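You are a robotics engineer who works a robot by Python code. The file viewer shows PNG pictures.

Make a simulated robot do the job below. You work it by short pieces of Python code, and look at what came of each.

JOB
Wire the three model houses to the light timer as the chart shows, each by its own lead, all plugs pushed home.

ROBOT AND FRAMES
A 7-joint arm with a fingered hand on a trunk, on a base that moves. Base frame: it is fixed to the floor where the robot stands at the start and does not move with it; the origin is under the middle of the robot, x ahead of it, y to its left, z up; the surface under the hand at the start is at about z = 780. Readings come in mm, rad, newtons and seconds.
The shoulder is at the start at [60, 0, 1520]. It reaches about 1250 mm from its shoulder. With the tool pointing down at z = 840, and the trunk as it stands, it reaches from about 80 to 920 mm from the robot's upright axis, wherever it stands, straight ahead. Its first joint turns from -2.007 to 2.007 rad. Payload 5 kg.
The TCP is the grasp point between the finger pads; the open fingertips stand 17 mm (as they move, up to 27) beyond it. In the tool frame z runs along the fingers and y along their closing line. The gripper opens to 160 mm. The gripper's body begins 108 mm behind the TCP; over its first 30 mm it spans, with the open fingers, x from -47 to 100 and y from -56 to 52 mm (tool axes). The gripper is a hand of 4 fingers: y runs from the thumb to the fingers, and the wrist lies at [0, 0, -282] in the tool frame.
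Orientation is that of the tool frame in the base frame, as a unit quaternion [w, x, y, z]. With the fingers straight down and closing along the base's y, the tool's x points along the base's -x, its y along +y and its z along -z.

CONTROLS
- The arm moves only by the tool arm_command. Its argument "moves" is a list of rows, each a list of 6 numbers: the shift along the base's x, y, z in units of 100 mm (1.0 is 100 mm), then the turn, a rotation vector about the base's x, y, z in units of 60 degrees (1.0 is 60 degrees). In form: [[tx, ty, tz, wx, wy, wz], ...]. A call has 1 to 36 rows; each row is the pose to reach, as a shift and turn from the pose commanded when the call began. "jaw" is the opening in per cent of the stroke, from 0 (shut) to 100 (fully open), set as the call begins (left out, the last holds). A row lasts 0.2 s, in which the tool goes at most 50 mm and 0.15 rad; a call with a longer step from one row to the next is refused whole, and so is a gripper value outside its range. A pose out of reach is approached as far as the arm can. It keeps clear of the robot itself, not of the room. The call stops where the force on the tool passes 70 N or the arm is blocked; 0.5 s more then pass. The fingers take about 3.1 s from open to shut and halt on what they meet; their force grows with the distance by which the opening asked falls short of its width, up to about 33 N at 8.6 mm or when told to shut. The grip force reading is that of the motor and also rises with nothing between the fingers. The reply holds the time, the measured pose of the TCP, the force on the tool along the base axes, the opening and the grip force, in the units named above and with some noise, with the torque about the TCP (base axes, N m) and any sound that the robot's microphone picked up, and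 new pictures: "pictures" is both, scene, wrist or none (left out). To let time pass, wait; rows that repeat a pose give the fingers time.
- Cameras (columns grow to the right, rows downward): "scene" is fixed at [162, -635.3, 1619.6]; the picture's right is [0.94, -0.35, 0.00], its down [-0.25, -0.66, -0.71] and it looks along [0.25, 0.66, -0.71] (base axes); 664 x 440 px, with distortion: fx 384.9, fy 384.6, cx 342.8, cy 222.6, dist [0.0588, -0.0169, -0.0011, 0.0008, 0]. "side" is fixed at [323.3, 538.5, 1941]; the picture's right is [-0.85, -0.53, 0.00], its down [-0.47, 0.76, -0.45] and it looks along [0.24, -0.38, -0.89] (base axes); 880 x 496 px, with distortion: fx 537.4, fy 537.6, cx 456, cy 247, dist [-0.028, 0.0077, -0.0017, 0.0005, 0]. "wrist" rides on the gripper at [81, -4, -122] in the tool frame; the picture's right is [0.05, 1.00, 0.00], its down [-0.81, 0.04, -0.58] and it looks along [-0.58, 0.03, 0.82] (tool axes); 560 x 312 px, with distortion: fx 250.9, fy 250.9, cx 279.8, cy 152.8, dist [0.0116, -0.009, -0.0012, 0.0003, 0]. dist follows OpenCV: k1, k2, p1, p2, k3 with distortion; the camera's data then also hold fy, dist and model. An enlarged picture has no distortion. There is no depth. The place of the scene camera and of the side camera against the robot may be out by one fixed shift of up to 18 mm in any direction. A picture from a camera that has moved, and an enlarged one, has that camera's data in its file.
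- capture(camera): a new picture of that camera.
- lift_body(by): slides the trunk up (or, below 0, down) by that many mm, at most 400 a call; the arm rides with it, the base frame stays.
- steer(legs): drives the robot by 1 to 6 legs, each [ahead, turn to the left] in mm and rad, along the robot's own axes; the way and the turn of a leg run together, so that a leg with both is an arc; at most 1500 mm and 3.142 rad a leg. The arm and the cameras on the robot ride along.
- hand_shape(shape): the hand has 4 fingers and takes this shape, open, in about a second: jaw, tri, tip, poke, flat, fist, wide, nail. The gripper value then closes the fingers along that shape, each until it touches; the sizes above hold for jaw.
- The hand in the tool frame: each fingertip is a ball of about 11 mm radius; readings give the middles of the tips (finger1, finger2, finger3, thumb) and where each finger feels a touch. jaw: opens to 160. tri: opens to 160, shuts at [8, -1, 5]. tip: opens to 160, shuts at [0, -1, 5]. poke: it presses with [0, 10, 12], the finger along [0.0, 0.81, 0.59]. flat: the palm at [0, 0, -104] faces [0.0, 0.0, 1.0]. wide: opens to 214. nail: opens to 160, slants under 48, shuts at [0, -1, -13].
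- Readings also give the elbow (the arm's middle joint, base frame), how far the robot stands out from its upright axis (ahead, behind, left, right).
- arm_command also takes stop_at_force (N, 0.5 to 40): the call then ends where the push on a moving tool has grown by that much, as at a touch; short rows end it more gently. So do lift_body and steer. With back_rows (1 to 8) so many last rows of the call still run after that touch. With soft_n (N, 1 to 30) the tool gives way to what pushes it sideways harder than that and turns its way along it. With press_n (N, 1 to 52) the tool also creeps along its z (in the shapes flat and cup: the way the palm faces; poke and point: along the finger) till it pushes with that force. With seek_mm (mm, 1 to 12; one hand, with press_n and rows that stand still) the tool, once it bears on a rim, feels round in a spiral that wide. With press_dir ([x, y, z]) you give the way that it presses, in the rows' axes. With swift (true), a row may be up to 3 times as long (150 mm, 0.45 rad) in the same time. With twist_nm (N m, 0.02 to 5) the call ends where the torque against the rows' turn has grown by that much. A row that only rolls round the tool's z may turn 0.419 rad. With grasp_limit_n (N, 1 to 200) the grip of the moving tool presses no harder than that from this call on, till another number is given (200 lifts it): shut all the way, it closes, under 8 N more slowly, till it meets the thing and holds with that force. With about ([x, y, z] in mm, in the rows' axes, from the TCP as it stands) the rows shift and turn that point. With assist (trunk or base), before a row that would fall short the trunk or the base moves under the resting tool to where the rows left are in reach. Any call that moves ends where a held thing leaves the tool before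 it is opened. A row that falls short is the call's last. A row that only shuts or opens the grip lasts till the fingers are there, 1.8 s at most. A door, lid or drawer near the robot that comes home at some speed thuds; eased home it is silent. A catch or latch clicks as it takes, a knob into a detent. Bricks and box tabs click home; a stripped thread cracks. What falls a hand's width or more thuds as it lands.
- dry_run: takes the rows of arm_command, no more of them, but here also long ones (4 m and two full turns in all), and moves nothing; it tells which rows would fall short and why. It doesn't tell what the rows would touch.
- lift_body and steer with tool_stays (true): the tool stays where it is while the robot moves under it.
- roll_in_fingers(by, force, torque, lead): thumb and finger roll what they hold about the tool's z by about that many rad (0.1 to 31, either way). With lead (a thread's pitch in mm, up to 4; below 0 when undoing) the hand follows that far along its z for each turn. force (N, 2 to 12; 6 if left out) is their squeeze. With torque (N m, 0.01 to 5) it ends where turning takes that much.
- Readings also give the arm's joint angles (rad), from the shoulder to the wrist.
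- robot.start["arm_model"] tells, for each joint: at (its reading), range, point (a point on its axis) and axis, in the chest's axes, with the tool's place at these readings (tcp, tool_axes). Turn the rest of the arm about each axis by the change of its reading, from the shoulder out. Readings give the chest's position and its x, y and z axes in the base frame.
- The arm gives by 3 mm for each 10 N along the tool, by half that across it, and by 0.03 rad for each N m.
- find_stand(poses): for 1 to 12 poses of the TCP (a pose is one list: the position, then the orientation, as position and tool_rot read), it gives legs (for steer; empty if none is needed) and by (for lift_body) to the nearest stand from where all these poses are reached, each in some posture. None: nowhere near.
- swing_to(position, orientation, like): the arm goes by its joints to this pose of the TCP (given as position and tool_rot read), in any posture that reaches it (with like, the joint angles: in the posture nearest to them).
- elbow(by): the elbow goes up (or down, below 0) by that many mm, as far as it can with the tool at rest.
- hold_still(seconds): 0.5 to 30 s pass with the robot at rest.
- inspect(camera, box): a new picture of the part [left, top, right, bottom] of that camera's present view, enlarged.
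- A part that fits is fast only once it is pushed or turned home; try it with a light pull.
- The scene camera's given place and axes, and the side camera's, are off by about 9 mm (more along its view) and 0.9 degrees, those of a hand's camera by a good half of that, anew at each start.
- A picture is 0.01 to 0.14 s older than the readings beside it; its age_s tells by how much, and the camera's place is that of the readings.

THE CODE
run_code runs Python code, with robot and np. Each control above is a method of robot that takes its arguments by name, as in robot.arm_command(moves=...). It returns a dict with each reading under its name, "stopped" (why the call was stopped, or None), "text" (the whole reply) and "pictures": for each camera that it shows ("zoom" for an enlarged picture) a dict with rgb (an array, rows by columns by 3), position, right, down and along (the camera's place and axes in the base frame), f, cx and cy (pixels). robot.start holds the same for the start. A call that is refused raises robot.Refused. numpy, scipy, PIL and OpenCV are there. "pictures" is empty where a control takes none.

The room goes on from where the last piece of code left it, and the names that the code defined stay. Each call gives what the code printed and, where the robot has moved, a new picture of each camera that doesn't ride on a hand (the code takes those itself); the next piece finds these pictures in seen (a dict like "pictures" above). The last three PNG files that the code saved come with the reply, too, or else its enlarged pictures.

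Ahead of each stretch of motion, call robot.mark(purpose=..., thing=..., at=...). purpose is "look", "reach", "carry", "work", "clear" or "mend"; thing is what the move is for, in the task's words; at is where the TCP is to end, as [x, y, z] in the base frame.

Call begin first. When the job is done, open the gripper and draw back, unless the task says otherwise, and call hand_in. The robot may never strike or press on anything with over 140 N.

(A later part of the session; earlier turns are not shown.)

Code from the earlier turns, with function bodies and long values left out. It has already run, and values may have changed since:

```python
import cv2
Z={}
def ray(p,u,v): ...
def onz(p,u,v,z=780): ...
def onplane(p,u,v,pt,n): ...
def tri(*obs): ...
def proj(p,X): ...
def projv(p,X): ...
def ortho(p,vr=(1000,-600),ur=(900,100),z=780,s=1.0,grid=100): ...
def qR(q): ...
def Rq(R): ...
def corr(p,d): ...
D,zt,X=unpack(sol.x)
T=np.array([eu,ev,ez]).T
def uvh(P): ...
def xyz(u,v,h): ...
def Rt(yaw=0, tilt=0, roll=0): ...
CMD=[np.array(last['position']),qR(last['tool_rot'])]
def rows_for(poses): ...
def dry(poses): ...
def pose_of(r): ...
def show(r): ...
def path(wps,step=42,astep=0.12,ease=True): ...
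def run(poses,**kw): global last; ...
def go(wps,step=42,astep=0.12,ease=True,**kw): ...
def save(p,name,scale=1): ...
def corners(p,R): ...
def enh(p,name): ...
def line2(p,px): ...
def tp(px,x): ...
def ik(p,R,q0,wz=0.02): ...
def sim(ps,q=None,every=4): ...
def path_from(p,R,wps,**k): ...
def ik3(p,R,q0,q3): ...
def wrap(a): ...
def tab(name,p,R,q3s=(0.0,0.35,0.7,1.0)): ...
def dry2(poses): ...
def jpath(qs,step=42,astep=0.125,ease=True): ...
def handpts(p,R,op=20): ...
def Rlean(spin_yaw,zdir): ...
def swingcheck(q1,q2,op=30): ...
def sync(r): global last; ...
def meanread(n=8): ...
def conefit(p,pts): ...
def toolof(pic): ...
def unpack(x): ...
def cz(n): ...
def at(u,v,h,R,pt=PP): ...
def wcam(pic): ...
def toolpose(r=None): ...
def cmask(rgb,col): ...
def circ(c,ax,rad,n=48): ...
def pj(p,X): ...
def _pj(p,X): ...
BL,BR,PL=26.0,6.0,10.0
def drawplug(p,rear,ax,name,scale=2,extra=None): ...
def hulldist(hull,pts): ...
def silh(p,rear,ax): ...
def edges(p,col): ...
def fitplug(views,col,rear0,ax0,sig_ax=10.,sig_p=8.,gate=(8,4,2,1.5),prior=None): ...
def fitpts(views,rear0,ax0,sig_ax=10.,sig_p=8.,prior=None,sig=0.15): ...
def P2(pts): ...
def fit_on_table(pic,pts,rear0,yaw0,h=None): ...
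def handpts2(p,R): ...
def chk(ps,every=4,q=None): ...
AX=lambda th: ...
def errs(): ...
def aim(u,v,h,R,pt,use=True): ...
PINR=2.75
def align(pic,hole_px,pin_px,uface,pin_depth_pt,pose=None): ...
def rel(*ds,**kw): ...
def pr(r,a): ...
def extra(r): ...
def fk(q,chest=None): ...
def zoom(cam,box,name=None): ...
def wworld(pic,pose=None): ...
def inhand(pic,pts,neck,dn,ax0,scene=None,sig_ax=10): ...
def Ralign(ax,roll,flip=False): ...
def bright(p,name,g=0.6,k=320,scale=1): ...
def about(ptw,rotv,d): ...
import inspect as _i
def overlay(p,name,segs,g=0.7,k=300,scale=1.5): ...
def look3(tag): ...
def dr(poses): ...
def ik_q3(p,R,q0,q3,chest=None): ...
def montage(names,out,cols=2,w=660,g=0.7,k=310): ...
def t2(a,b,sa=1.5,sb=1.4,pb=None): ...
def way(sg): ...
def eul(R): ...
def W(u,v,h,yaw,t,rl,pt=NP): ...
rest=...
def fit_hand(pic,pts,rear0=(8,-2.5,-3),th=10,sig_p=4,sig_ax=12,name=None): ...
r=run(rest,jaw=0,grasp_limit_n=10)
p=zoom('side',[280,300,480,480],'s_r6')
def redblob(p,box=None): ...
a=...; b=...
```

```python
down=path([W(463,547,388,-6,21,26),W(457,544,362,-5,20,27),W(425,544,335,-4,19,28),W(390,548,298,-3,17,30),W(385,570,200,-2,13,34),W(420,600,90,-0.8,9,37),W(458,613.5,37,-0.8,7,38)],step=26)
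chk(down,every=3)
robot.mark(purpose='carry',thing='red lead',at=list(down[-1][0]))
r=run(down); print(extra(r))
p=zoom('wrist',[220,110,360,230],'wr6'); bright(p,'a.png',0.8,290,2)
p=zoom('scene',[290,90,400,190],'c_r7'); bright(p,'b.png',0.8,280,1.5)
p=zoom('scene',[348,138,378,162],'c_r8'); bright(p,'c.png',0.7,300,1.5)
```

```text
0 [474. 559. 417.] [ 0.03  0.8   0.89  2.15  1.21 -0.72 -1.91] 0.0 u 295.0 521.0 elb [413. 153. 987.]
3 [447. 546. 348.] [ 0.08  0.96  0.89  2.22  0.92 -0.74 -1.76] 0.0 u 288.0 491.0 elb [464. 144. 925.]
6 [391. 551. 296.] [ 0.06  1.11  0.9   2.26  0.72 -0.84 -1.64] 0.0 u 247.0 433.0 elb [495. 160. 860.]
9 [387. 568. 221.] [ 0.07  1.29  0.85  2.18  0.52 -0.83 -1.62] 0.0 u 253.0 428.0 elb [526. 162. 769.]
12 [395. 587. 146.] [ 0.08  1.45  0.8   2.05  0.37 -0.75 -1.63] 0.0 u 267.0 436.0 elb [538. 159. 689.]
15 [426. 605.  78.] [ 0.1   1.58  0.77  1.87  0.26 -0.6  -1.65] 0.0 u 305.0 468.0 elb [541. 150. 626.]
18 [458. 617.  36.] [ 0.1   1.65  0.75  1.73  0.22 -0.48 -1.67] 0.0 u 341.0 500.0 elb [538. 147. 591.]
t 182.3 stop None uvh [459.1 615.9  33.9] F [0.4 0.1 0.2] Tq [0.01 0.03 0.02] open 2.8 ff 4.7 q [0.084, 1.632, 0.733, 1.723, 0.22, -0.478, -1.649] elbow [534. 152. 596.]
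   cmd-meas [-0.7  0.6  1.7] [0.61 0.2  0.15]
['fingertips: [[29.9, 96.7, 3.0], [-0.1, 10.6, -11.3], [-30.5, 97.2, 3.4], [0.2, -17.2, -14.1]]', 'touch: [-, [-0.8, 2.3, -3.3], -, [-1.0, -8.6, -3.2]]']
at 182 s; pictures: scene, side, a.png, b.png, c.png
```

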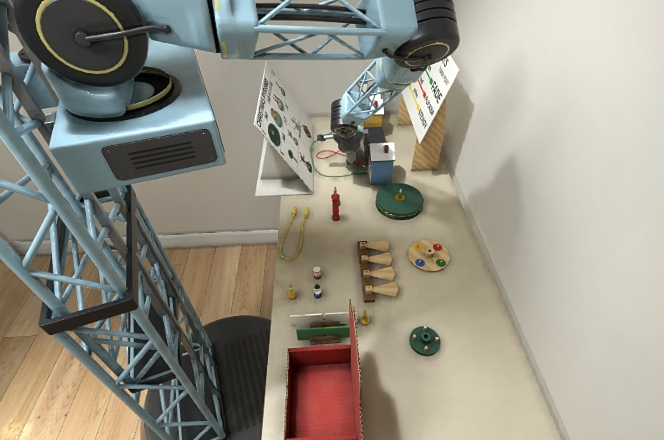

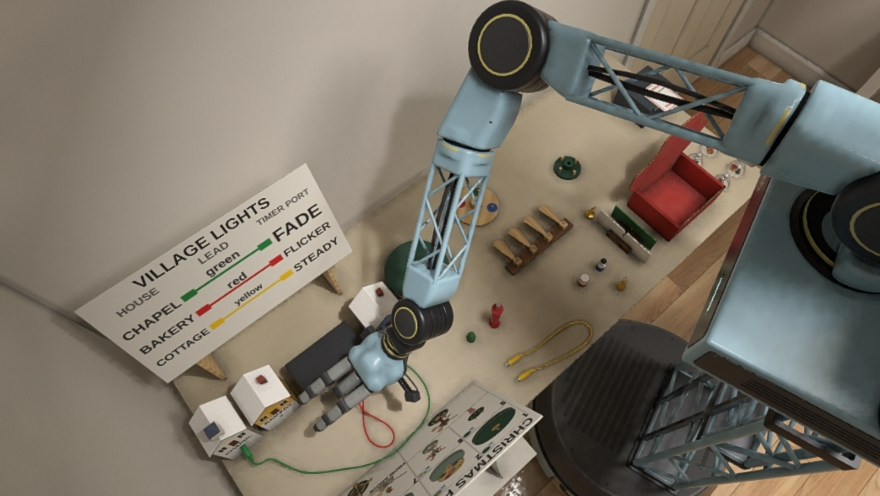

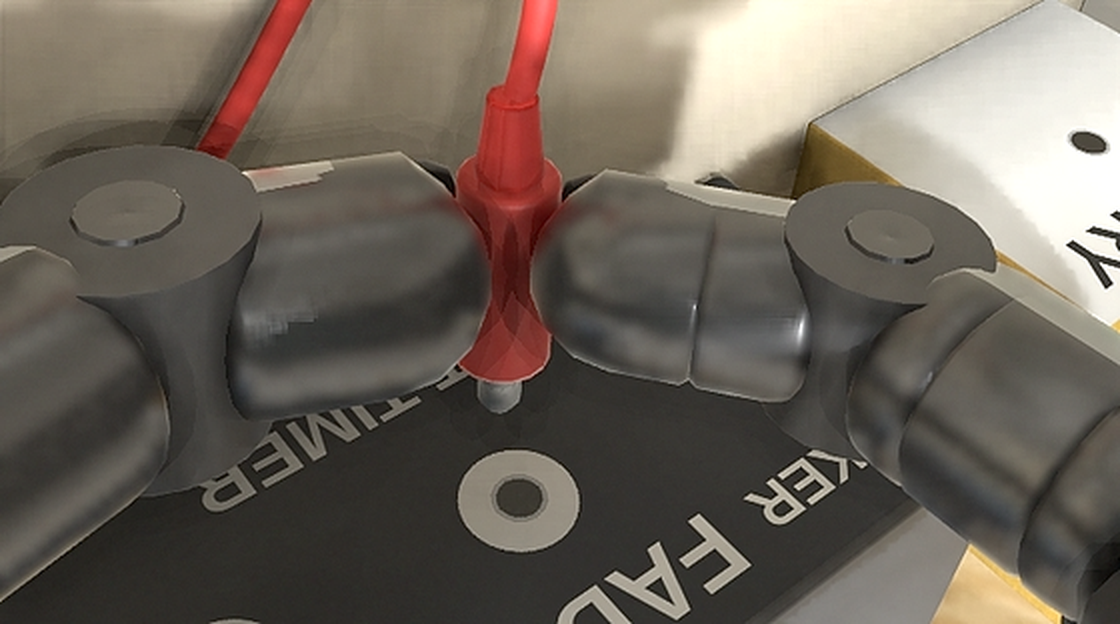

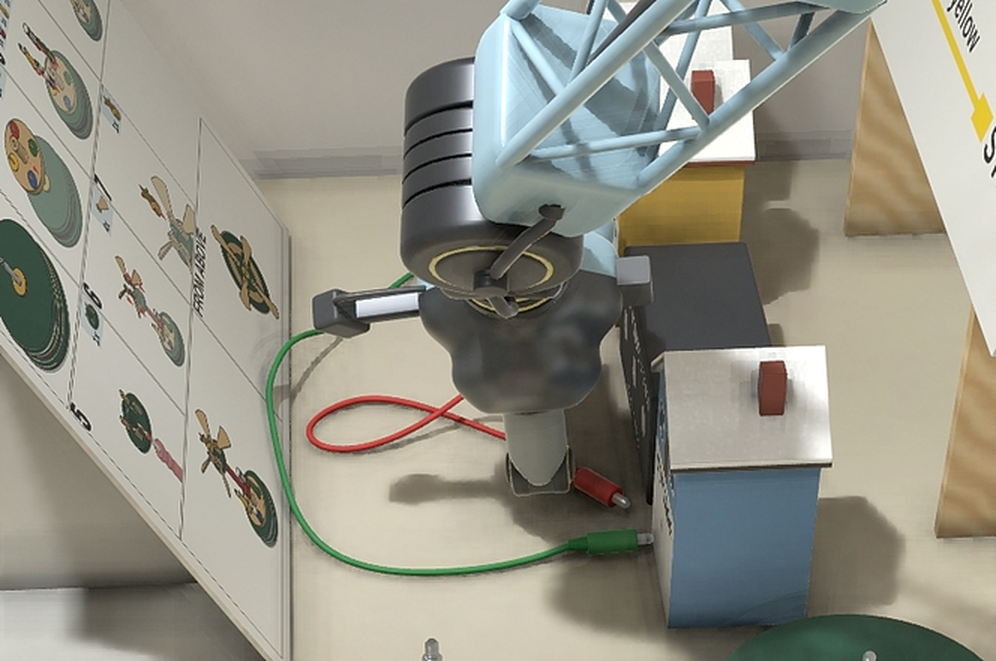

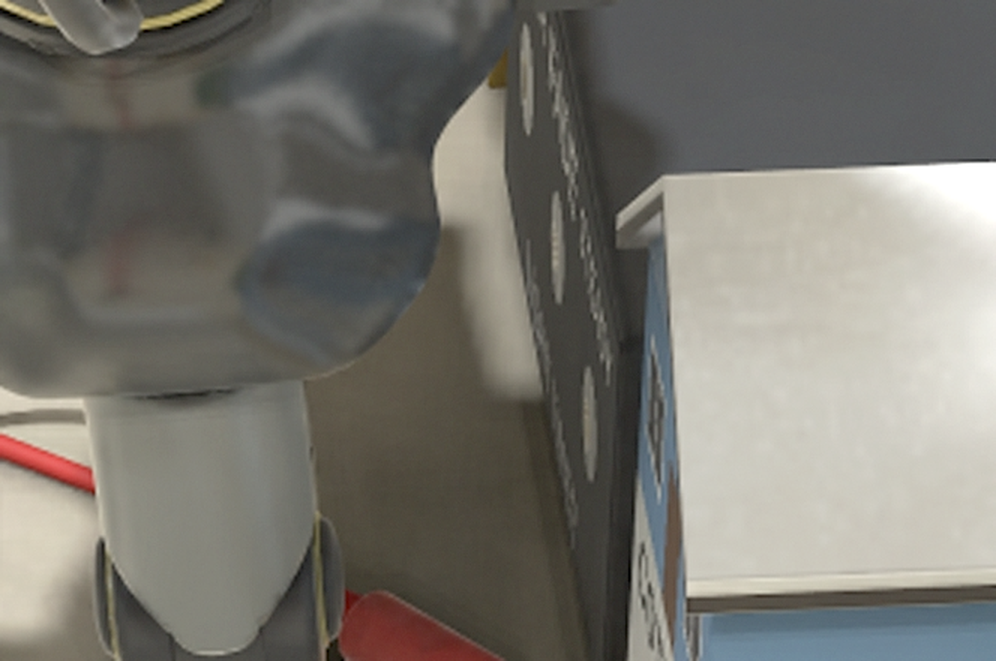

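```python
c7=cz('c_r7')
for n,a in {'red rear':(580,479),'red front':(615,496),'red tip':(628,505),'cable':(505,436),'cross':(440,411),'green rear':(587,543),'green front':(637,541)}.items(): print(n,uvh(onz(c7,a[0]/1.5,a[1]/1.5,zt+7.5)).round(1))
p,R=toolpose()
for n,t in {'IP':(0,-44,-17),'MCP':(0,-72,-52)}.items(): X_=p+R@np.array(t); print(n,uvh(X_).round(1),pj(c7,X_)*1.5)
rear,ax=fit_hand(Z['wr6'],[(456,178),(457,192),(560,178),(560,195),(470,157),(548,160),(461,365),(550,352),(478,380),(505,383),(535,375)],name='a.png')
w=wcam(Z['wr6'])
# shift along the view ray so that the axis lies at z=-3.5
k=(-3.5-(rear+ax*8)[2])/((rear+ax*8)-w['position'])[2]; sc=1+k
rear=w['position']+(rear-w['position'])*sc; print(rear,sc)
pinb=rear+ax*(BL+PL-PINR)
hole,pin=align(Z['wr6'],(519,497),(499,392),511.0,pinb,Z['wr6']['pose'])
```

```text
red rear [475.2 554.1   7.5]
red front [492.4 537.7   7.5]
red tip [498.5 529.4   7.5]
cable [437.9 596.1   7.5]
cross [403.7 622.3   7.5]
green rear [473.5 499.    7.5]
green front [499.8 498.5   7.5]
IP [456.6 570.4  20. ] [543.14 443.67]
MCP [451.6 527.2  30.5] [540.97 476.96]
rear [ 3.8 -2.5  1.9] theta 0.0 skew 0.9 z at x=-3 1.9 tip [-32.2  -1.9   1.9] res 1.2
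[ 7.31 -2.65 -3.5 ] 0.9567817897768567
hole [511.  615.1  35.8] pin ball [483.7 609.9  36.6] tool [-25.   -2.3  -2.6] delta [27.3  5.2 -0.7]
at 182 s; pictures: a.png
```

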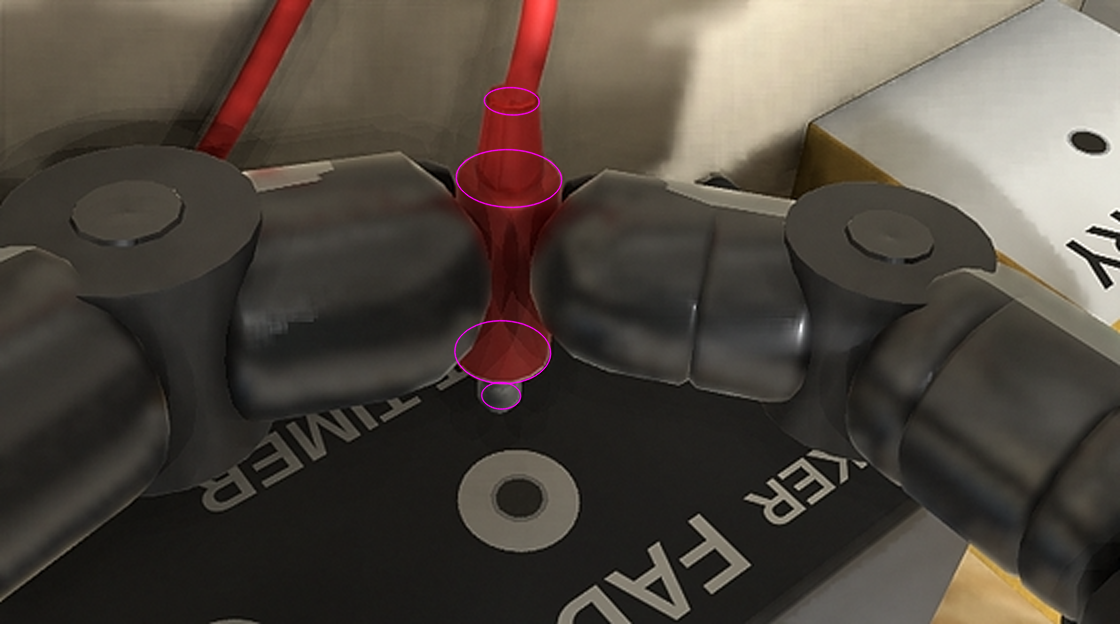

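```python
ps=path([W(400,614,130,0,9,34),W(335,618,232,0,11,28),W(296,620,272,0,12,26)],step=30)
chk(ps,every=3)
robot.mark(purpose='mend',thing='red lead, free plug',at=list(ps[-1][0]))
r=run(ps); print(extra(r))
p=zoom('scene',[280,70,400,190],'c_r9'); bright(p,'a.png',0.8,280,1.5)
p=zoom('side',[300,320,460,460],'s_r9'); bright(p,'b.png',0.7,300,1.3)
```

```text
0 [451. 616.  48.] [ 0.08  1.61  0.74  1.76  0.23 -0.5  -1.64] 0.0 u 332.0 492.0 elb [537. 157. 608.]
3 [403. 617. 124.] [ 0.01  1.44  0.75  1.94  0.4  -0.62 -1.63] 0.0 u 283.0 443.0 elb [527. 193. 693.]
6 [357. 619. 200.] [-0.1   1.26  0.78  2.06  0.64 -0.68 -1.64] 0.0 u 233.0 396.0 elb [493. 235. 785.]
9 [304. 622. 263.] [-0.19  1.11  0.82  2.14  0.87 -0.73 -1.65] 0.0 u 178.0 343.0 elb [448. 266. 855.]
10 [297. 623. 270.] [-0.21  1.1   0.83  2.15  0.9  -0.73 -1.65] 0.0 u 169.0 336.0 elb [442. 269. 862.]
t 185.1 stop None uvh [297.  624.5 267.2] F [ 0.4  0.  -0.3] Tq [ 0.04 -0.05  0.02] open 3.1 ff 3.7 q [-0.216, 1.094, 0.822, 2.14, 0.906, -0.731, -1.656] elbow [439. 276. 861.]
   cmd-meas [-0.3 -1.9  2.8] [0.36 0.12 0.09]
['fingertips: [[30.3, 98.5, 2.3], [-0.3, 10.2, -12.4], [-30.4, 100.4, 2.0], [0.2, -17.2, -14.1]]', 'touch: [-, [-1.4, 3.8, -3.8], -, [0.1, -8.3, -2.9]]']
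at 186 s; pictures: scene, side, a.png, b.png
```

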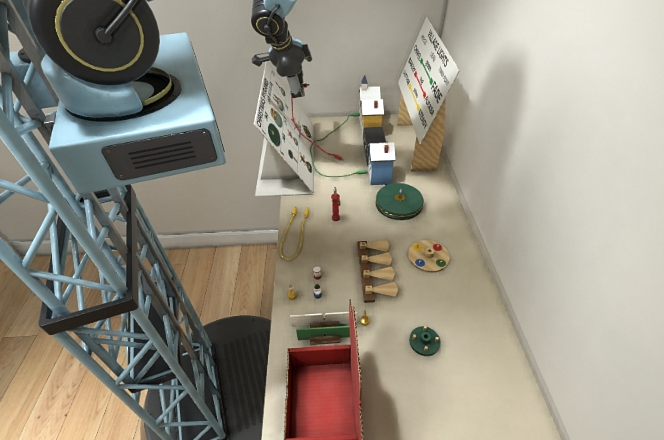

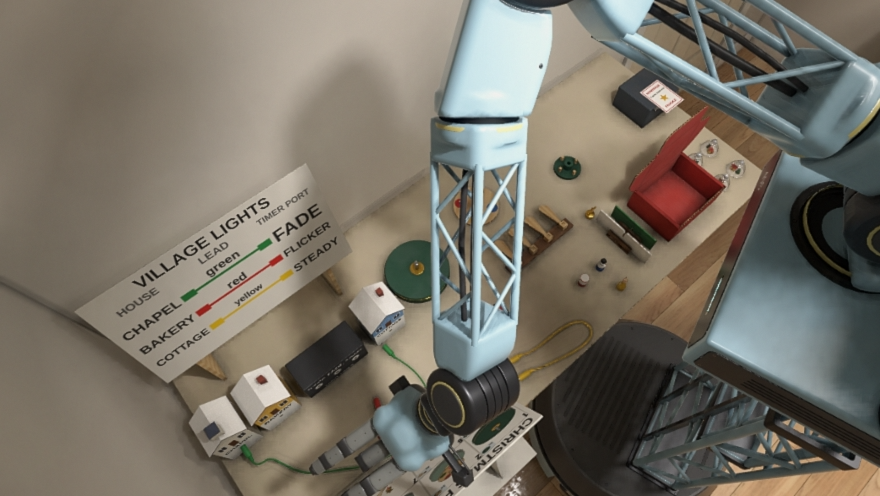

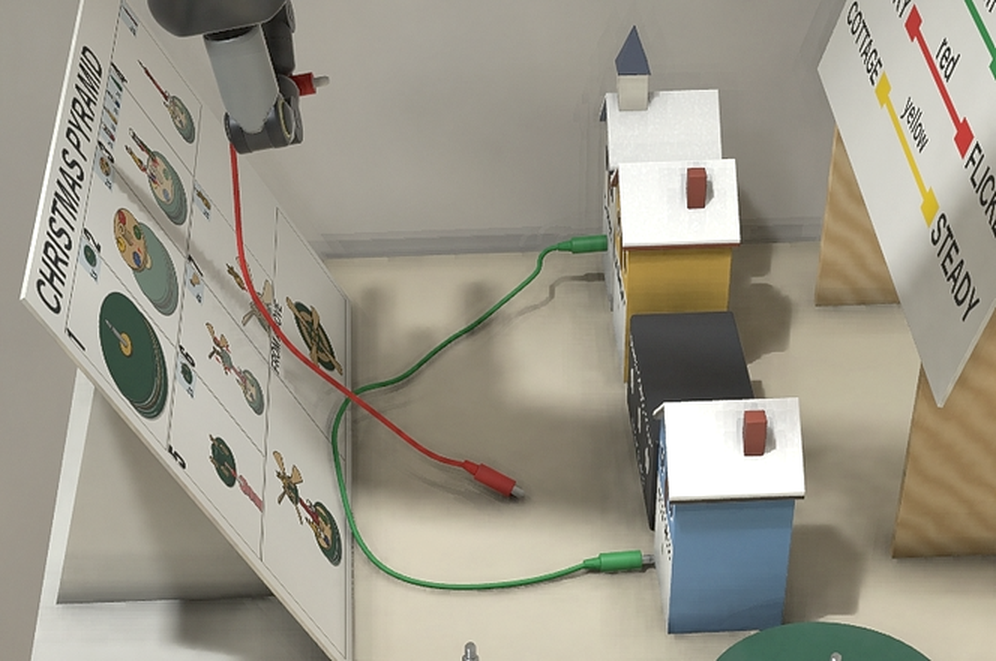

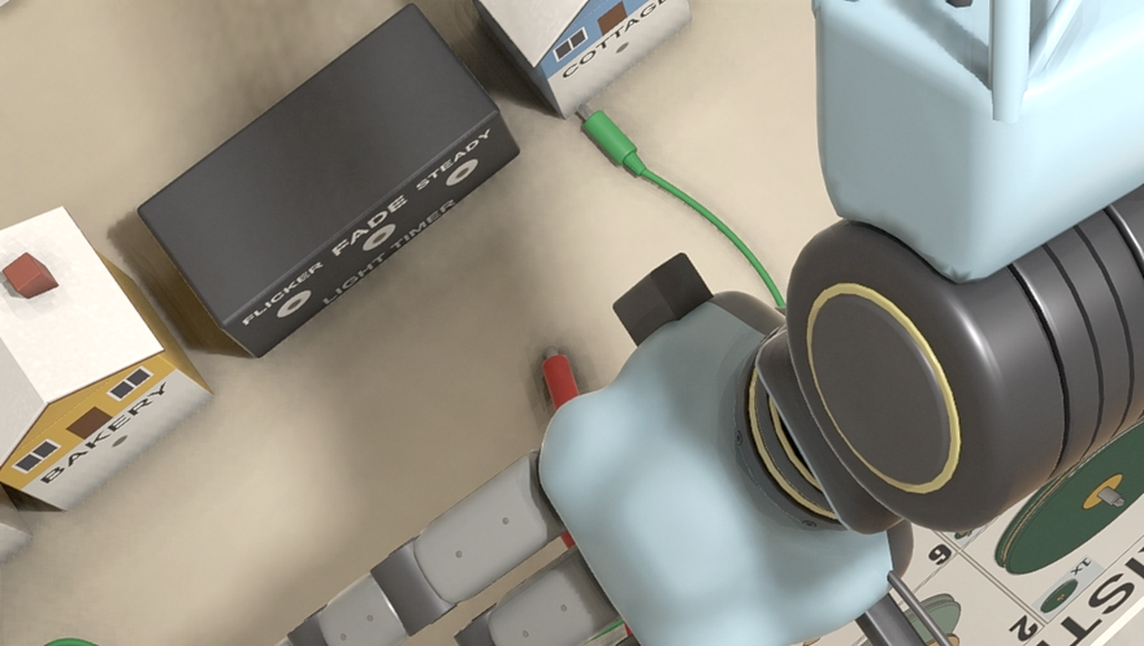

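```python
c9=cz('c_r9')
for n,a in {'red rear':(479,471),'red front':(512,488),'red tip':(524,494)}.items(): print(n,uvh(onz(c9,a[0]/1.5,a[1]/1.5,zt+7.5)).round(1))
print(uvh(tri((c9,512/1.5,488/1.5),(cz('s_r9'),556/1.3,361/1.3))[0]))
PINB=np.array([-25.,-2.3,-2.6]); HF=np.array([511,615.1,35.8])
Rf_=Rt(-0.8,6,38)
tgt=(at(HF[0]-11,HF[1]+0.5,HF[2]+1.0,Rf_,PINB),Rf_)
ps=path([W(325,648,205,0,11,29),W(372,662,115,0,9,34),W(430,630,52,-0.8,7,37),tgt],step=28)
robot.mark(purpose='carry',thing='red lead',at=list(tgt[0]))
r=run(ps); print(extra(r))
p=zoom('wrist',[230,130,330,200],'wr7'); bright(p,'a.png',0.8,290,2)
p=zoom('scene',[290,90,400,190],'c_r10'); bright(p,'b.png',0.8,280,1.5)
p=zoom('scene',[348,138,378,162],'c_r11'); bright(p,'c.png',0.7,300,1.5)
```

```text
red rear [403.7 601.3   7.5]
red front [424.  580.9   7.5]
red tip [431.4 573.8   7.5]
[423.23 587.94   1.94]
t 189.9 stop None uvh [474.6 622.3  34.2] F [ 0.7  0.5 -0.7] Tq [-0.02  0.03 -0.03] open 2.6 ff 4.6 q [0.066, 1.613, 0.719, 1.684, 0.215, -0.419, -1.613] elbow [536. 161. 607.]
   cmd-meas [ 0.8 -1.4 -0.1] [0.37 0.05 0.4 ]
['fingertips: [[29.9, 97.0, 3.8], [-0.4, 11.2, -11.3], [-30.0, 96.2, 4.1], [0.2, -17.2, -14.1]]', 'touch: [-, [-1.2, 3.0, -3.0], -, [-1.1, -7.4, -3.3]]']
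at 190 s; pictures: scene, side, a.png, b.png, c.png
```

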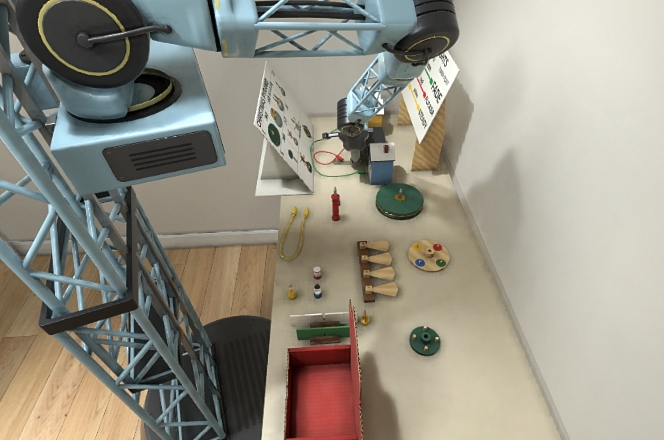

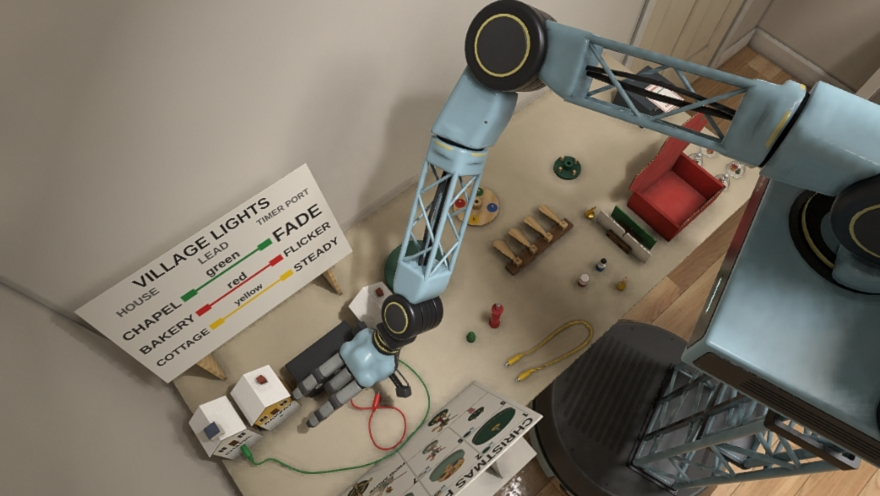

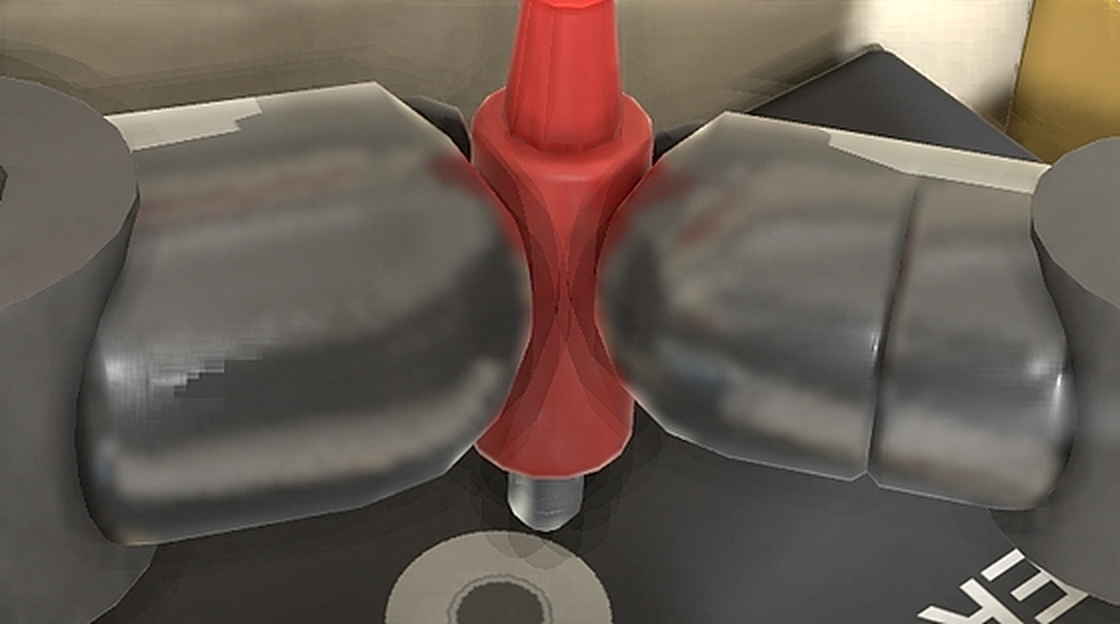

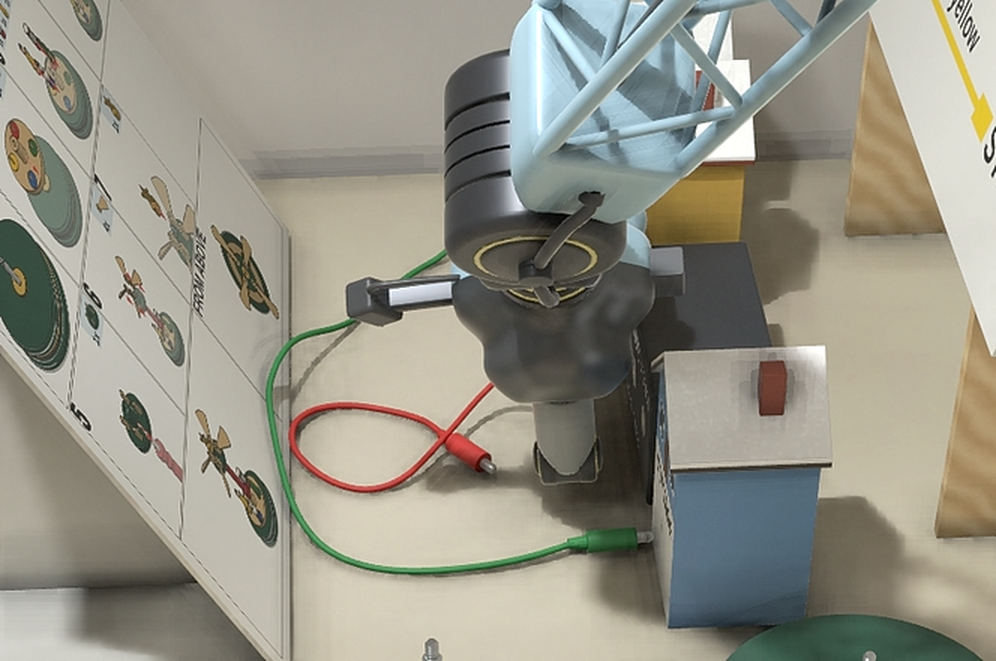

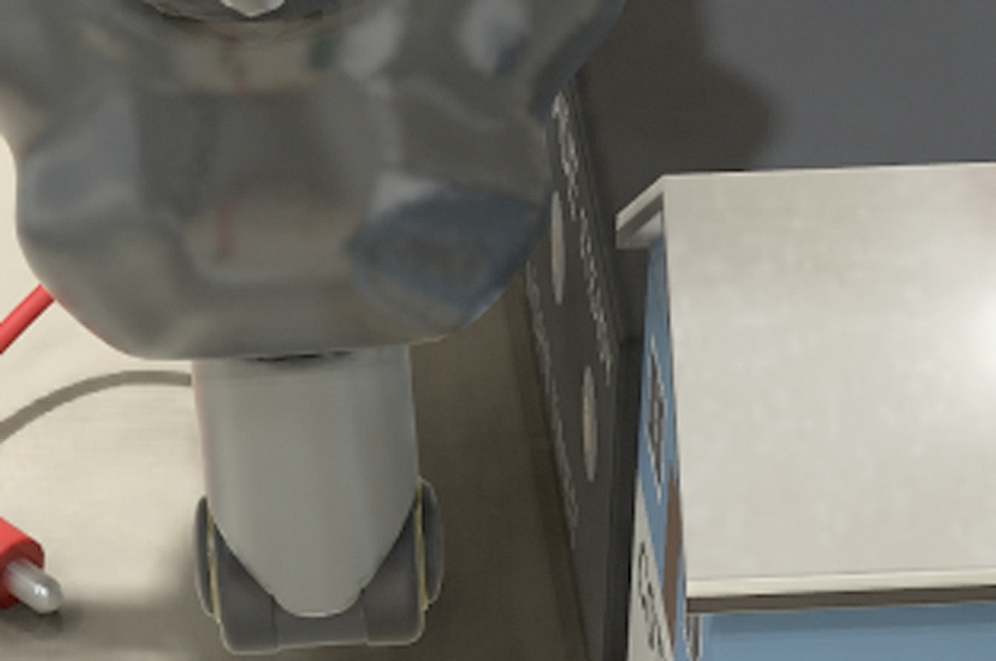

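```python
p=zoom('wrist',[250,165,310,205],'wr8'); bright(p,'a.png',0.7,320,2)
hole,pin=align(Z['wr7'],(500,618),(546,497),511.0,PINB,Z['wr7']['pose'])
rear,ax=fit_hand(Z['wr7'],[(472,130),(472,155),(652,130),(653,158),(495,92),(630,96),(478,448),(633,425),(505,470),(550,477),(600,468)],name='b.png')
```

```text
hole [511.  613.8  36.5] pin ball [499.1 617.4  37. ] tool [-25.2  -2.2  -2.8] delta [11.9 -3.6 -0.5]
rear [ 4.7 -2.4  0.1] theta 2.2 skew 0.6 z at x=-3 0.4 tip [-31.2  -2.    1.5] res 0.9
at 190 s; pictures: a.png, b.png
```

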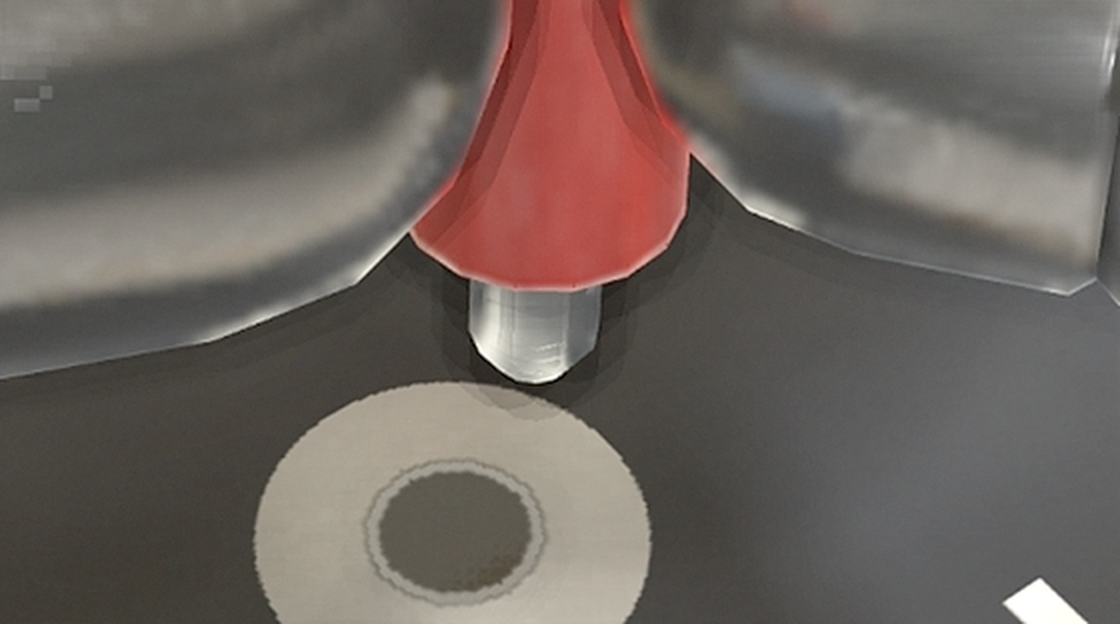

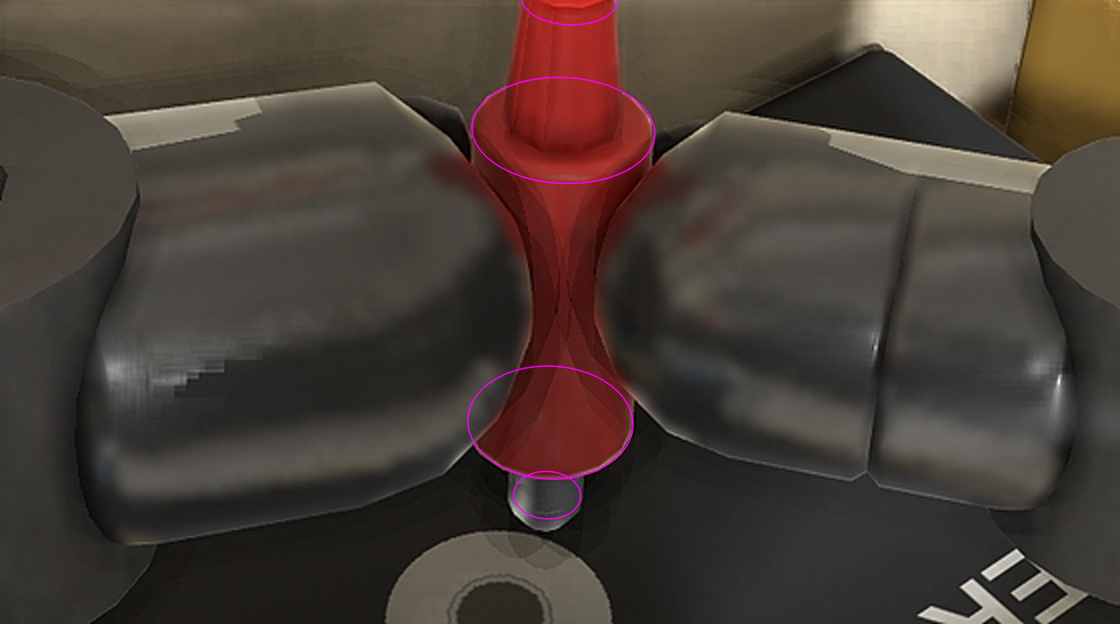

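```python
robot.mark(purpose='carry',thing='red plug into a timer port as a rest for regripping',at=list(CMD[0]+T@np.array([12,-5,1.2])))
r=rel((4,-4.9,1.2),(9.0,-5.0,1.2),step=4,ease=False,stop_at_force=3,grasp_limit_n=18); print(extra(r))
p=zoom('wrist',[250,165,310,205],'wr9'); bright(p,'a.png',0.7,320,2)
p=zoom('wrist',[230,130,330,200],'wr10'); bright(p,'b.png',0.8,290,2)
p=zoom('scene',[348,138,378,162],'c_r12'); bright(p,'c.png',0.7,300,1.5)
```

```text
t 191.0 stop None uvh [481.9 618.7  34.9] F [-0.3  0.1 -0.5] Tq [-0.01 -0.    0.01] open 2.3 ff 7.9 q [0.082, 1.618, 0.721, 1.677, 0.216, -0.407, -1.632] elbow [536. 155. 602.]
   cmd-meas [ 2.5 -2.8  0.4] [0.37 0.05 0.4 ]
['fingertips: [[30.4, 97.1, 3.5], [-0.4, 11.2, -11.3], [-29.7, 93.9, 4.4], [-0.5, -15.9, -13.8]]', 'touch: [-, [-0.9, 3.6, -2.7], -, [-1.3, -8.0, -1.4]]']
at 191 s; pictures: scene, side, a.png, b.png, c.png
```

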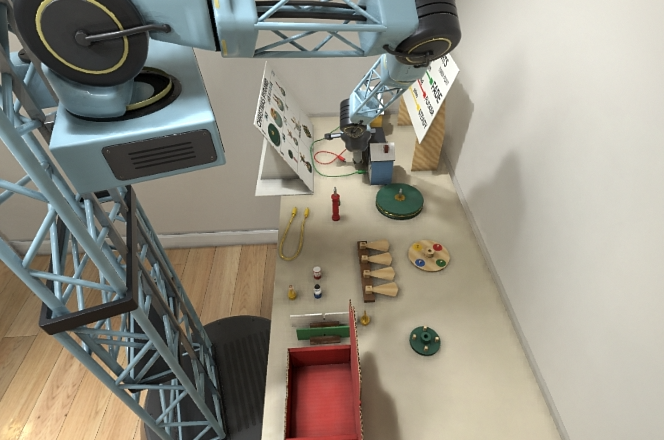

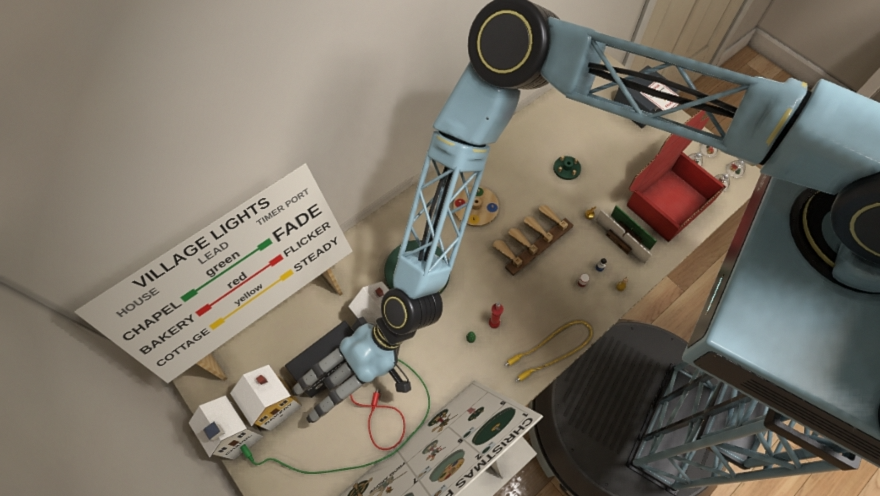

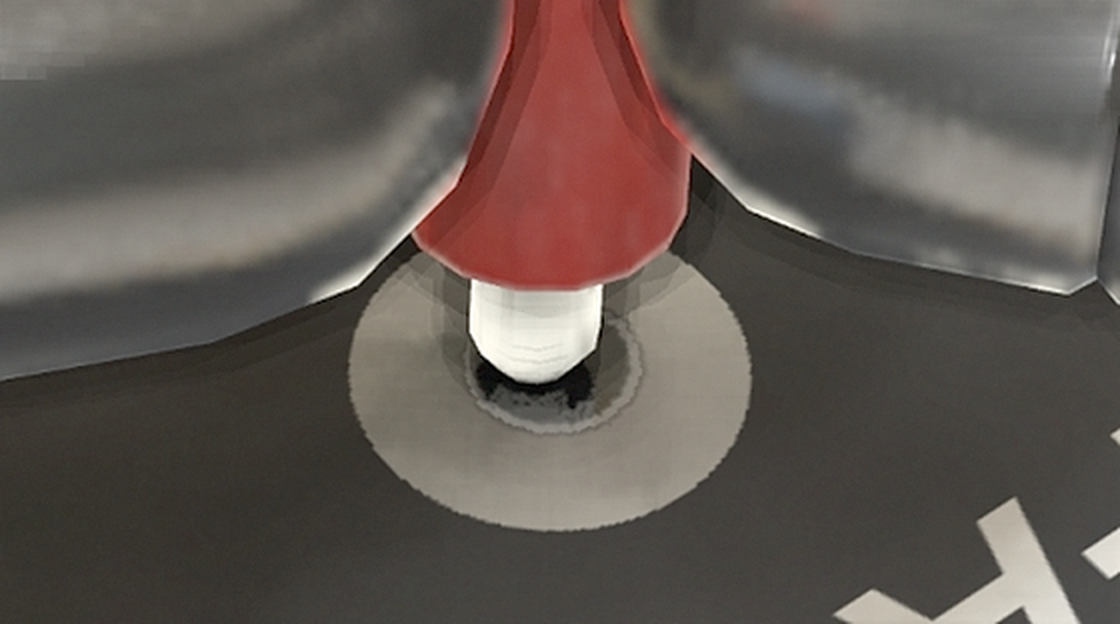

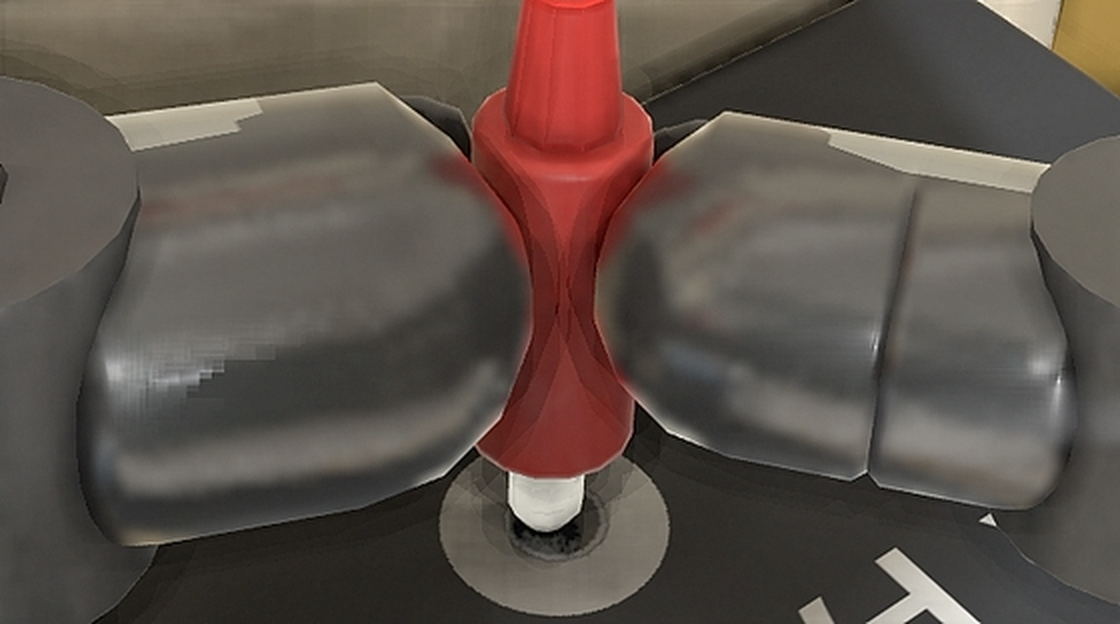

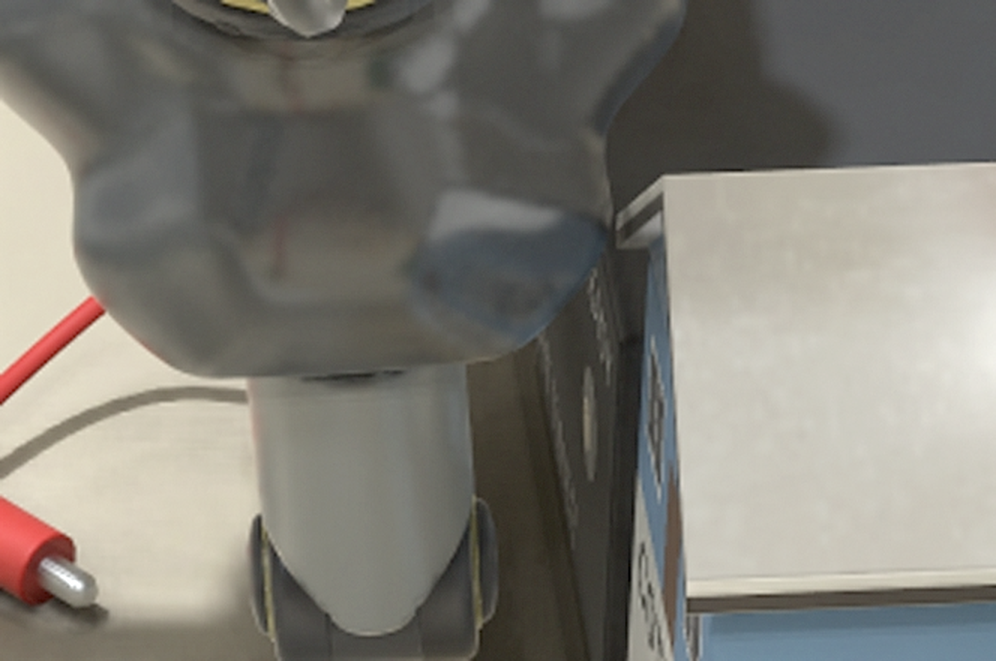

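```python
r=rel((1.0,0.55,0.45),(4.8,0.55,0.45),step=1.6,ease=False,stop_at_force=3); print(extra(r))
p=zoom('wrist',[250,165,310,205],'wr11'); bright(p,'a.png',0.7,320,2)
p=zoom('wrist',[230,130,330,200],'wr12'); bright(p,'b.png',0.8,290,2)
p=zoom('scene',[348,138,378,162],'c_r13'); bright(p,'c.png',0.7,300,1.5)
```

```text
t 192.4 stop stopped in row 4: the force on the tool changed by as much as was asked; the commanded pose now lies on the row's line, as far along as the tool got uvh [484.9 619.2  34.6] F [-0.2  0.2  0.5] Tq [-0.01  0.02 -0.02] open 1.9 ff 13.6 q [0.08, 1.616, 0.719, 1.672, 0.218, -0.401, -1.63] elbow [537. 154. 606.]
   cmd-meas [0. 0. 0.] [0. 0. 0.]
['fingertips: [[30.1, 93.4, 4.2], [-0.6, 10.2, -10.8], [-29.7, 93.9, 4.4], [-0.5, -15.9, -13.8]]', 'touch: [-, [-0.1, 4.2, -2.6], -, [1.1, -8.1, -1.9]]', "stopped in row 4: the force on the tool changed by as much as was asked; the commanded pose now lies on the row's line, as far along as the tool got"]
at 192 s; pictures: scene, side, a.png, b.png, c.png
```

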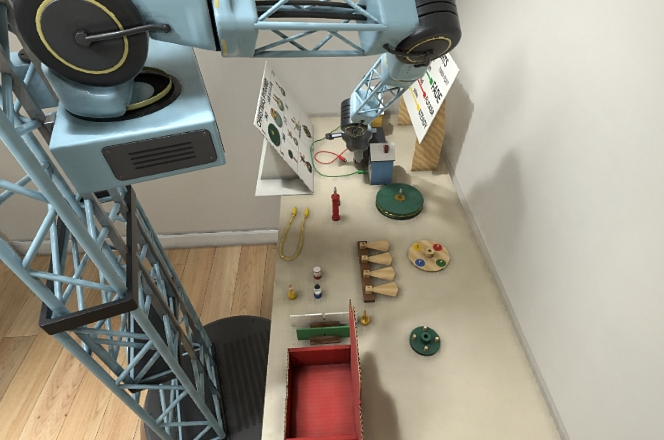

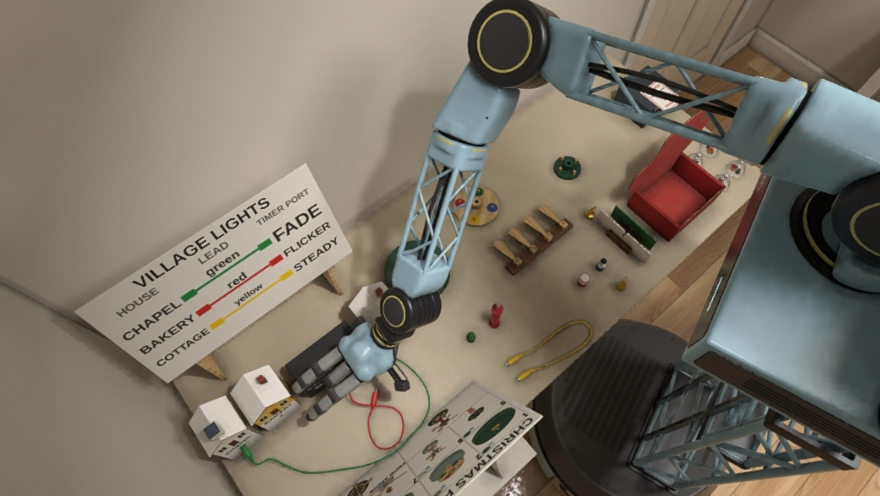

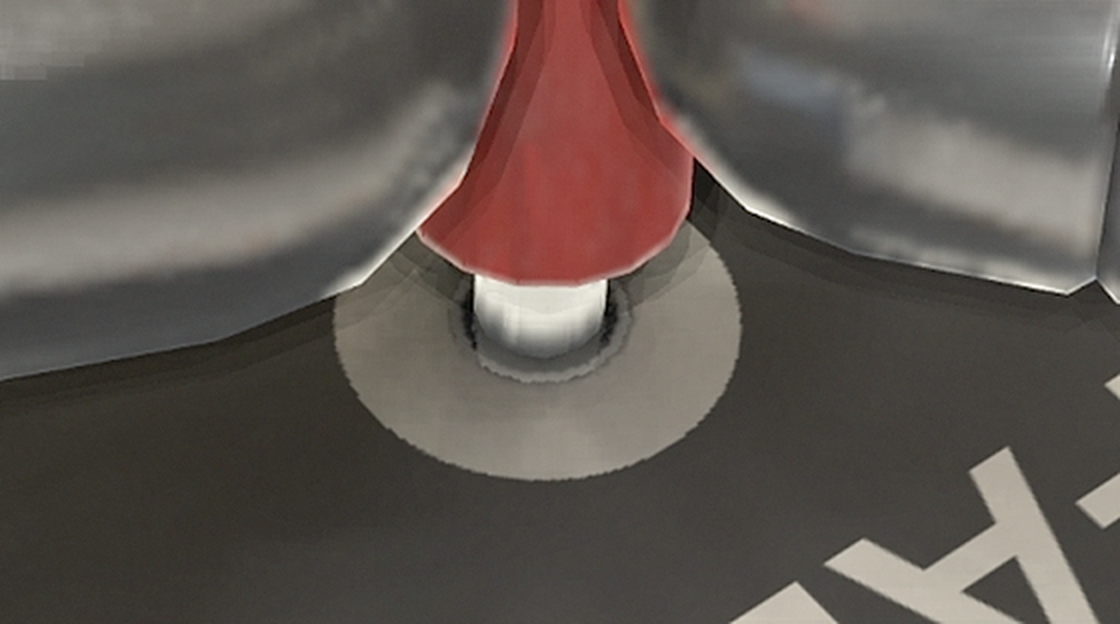

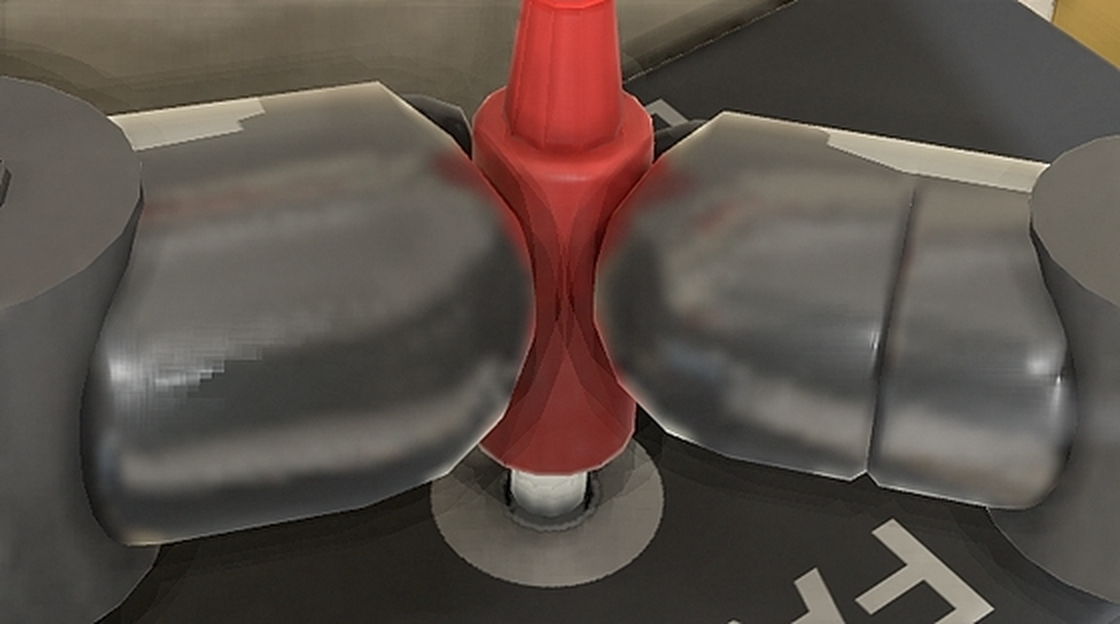

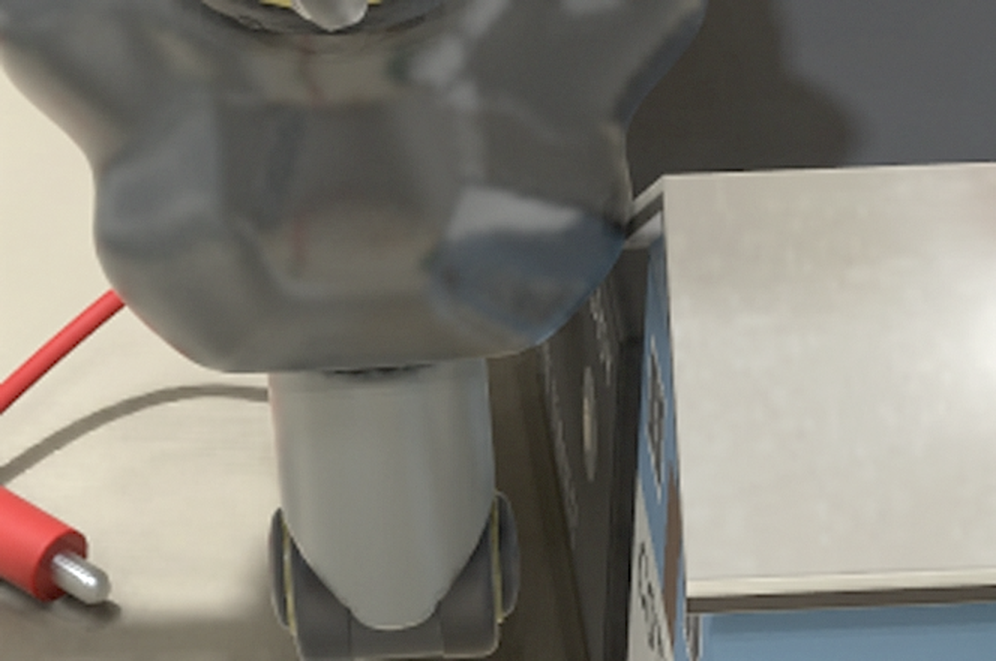

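```python
r=rel((0.6,-0.6,0.8),(3.2,-0.6,0.8),step=1.2,ease=False,stop_at_force=4); print(extra(r))
p=zoom('wrist',[250,165,310,205],'wr13'); bright(p,'a.png',0.7,320,2)
p=zoom('wrist',[230,130,330,200],'wr14'); bright(p,'b.png',0.8,290,2)
p=zoom('scene',[348,138,378,162],'c_r14'); bright(p,'c.png',0.7,300,1.5)
```

```text
t 193.9 stop stopped in row 4: the force on the tool changed by as much as was asked; the commanded pose now lies on the row's line, as far along as the tool got uvh [487.1 619.2  33.3] F [-0.5  0.2  0.9] Tq [0.01 0.   0.01] open 1.6 ff 14.4 q [0.08, 1.614, 0.717, 1.67, 0.216, -0.4, -1.627] elbow [535. 152. 606.]
   cmd-meas [0. 0. 0.] [0. 0. 0.]
['fingertips: [[30.7, 94.1, 4.4], [-0.6, 10.2, -10.8], [-29.7, 95.3, 3.9], [-0.5, -15.9, -13.8]]', 'touch: [-, [-0.5, 4.2, -3.1], -, [0.4, -7.7, -1.4]]', "stopped in row 4: the force on the tool changed by as much as was asked; the commanded pose now lies on the row's line, as far along as the tool got"]
at 194 s; pictures: scene, side, a.png, b.png, c.png
```

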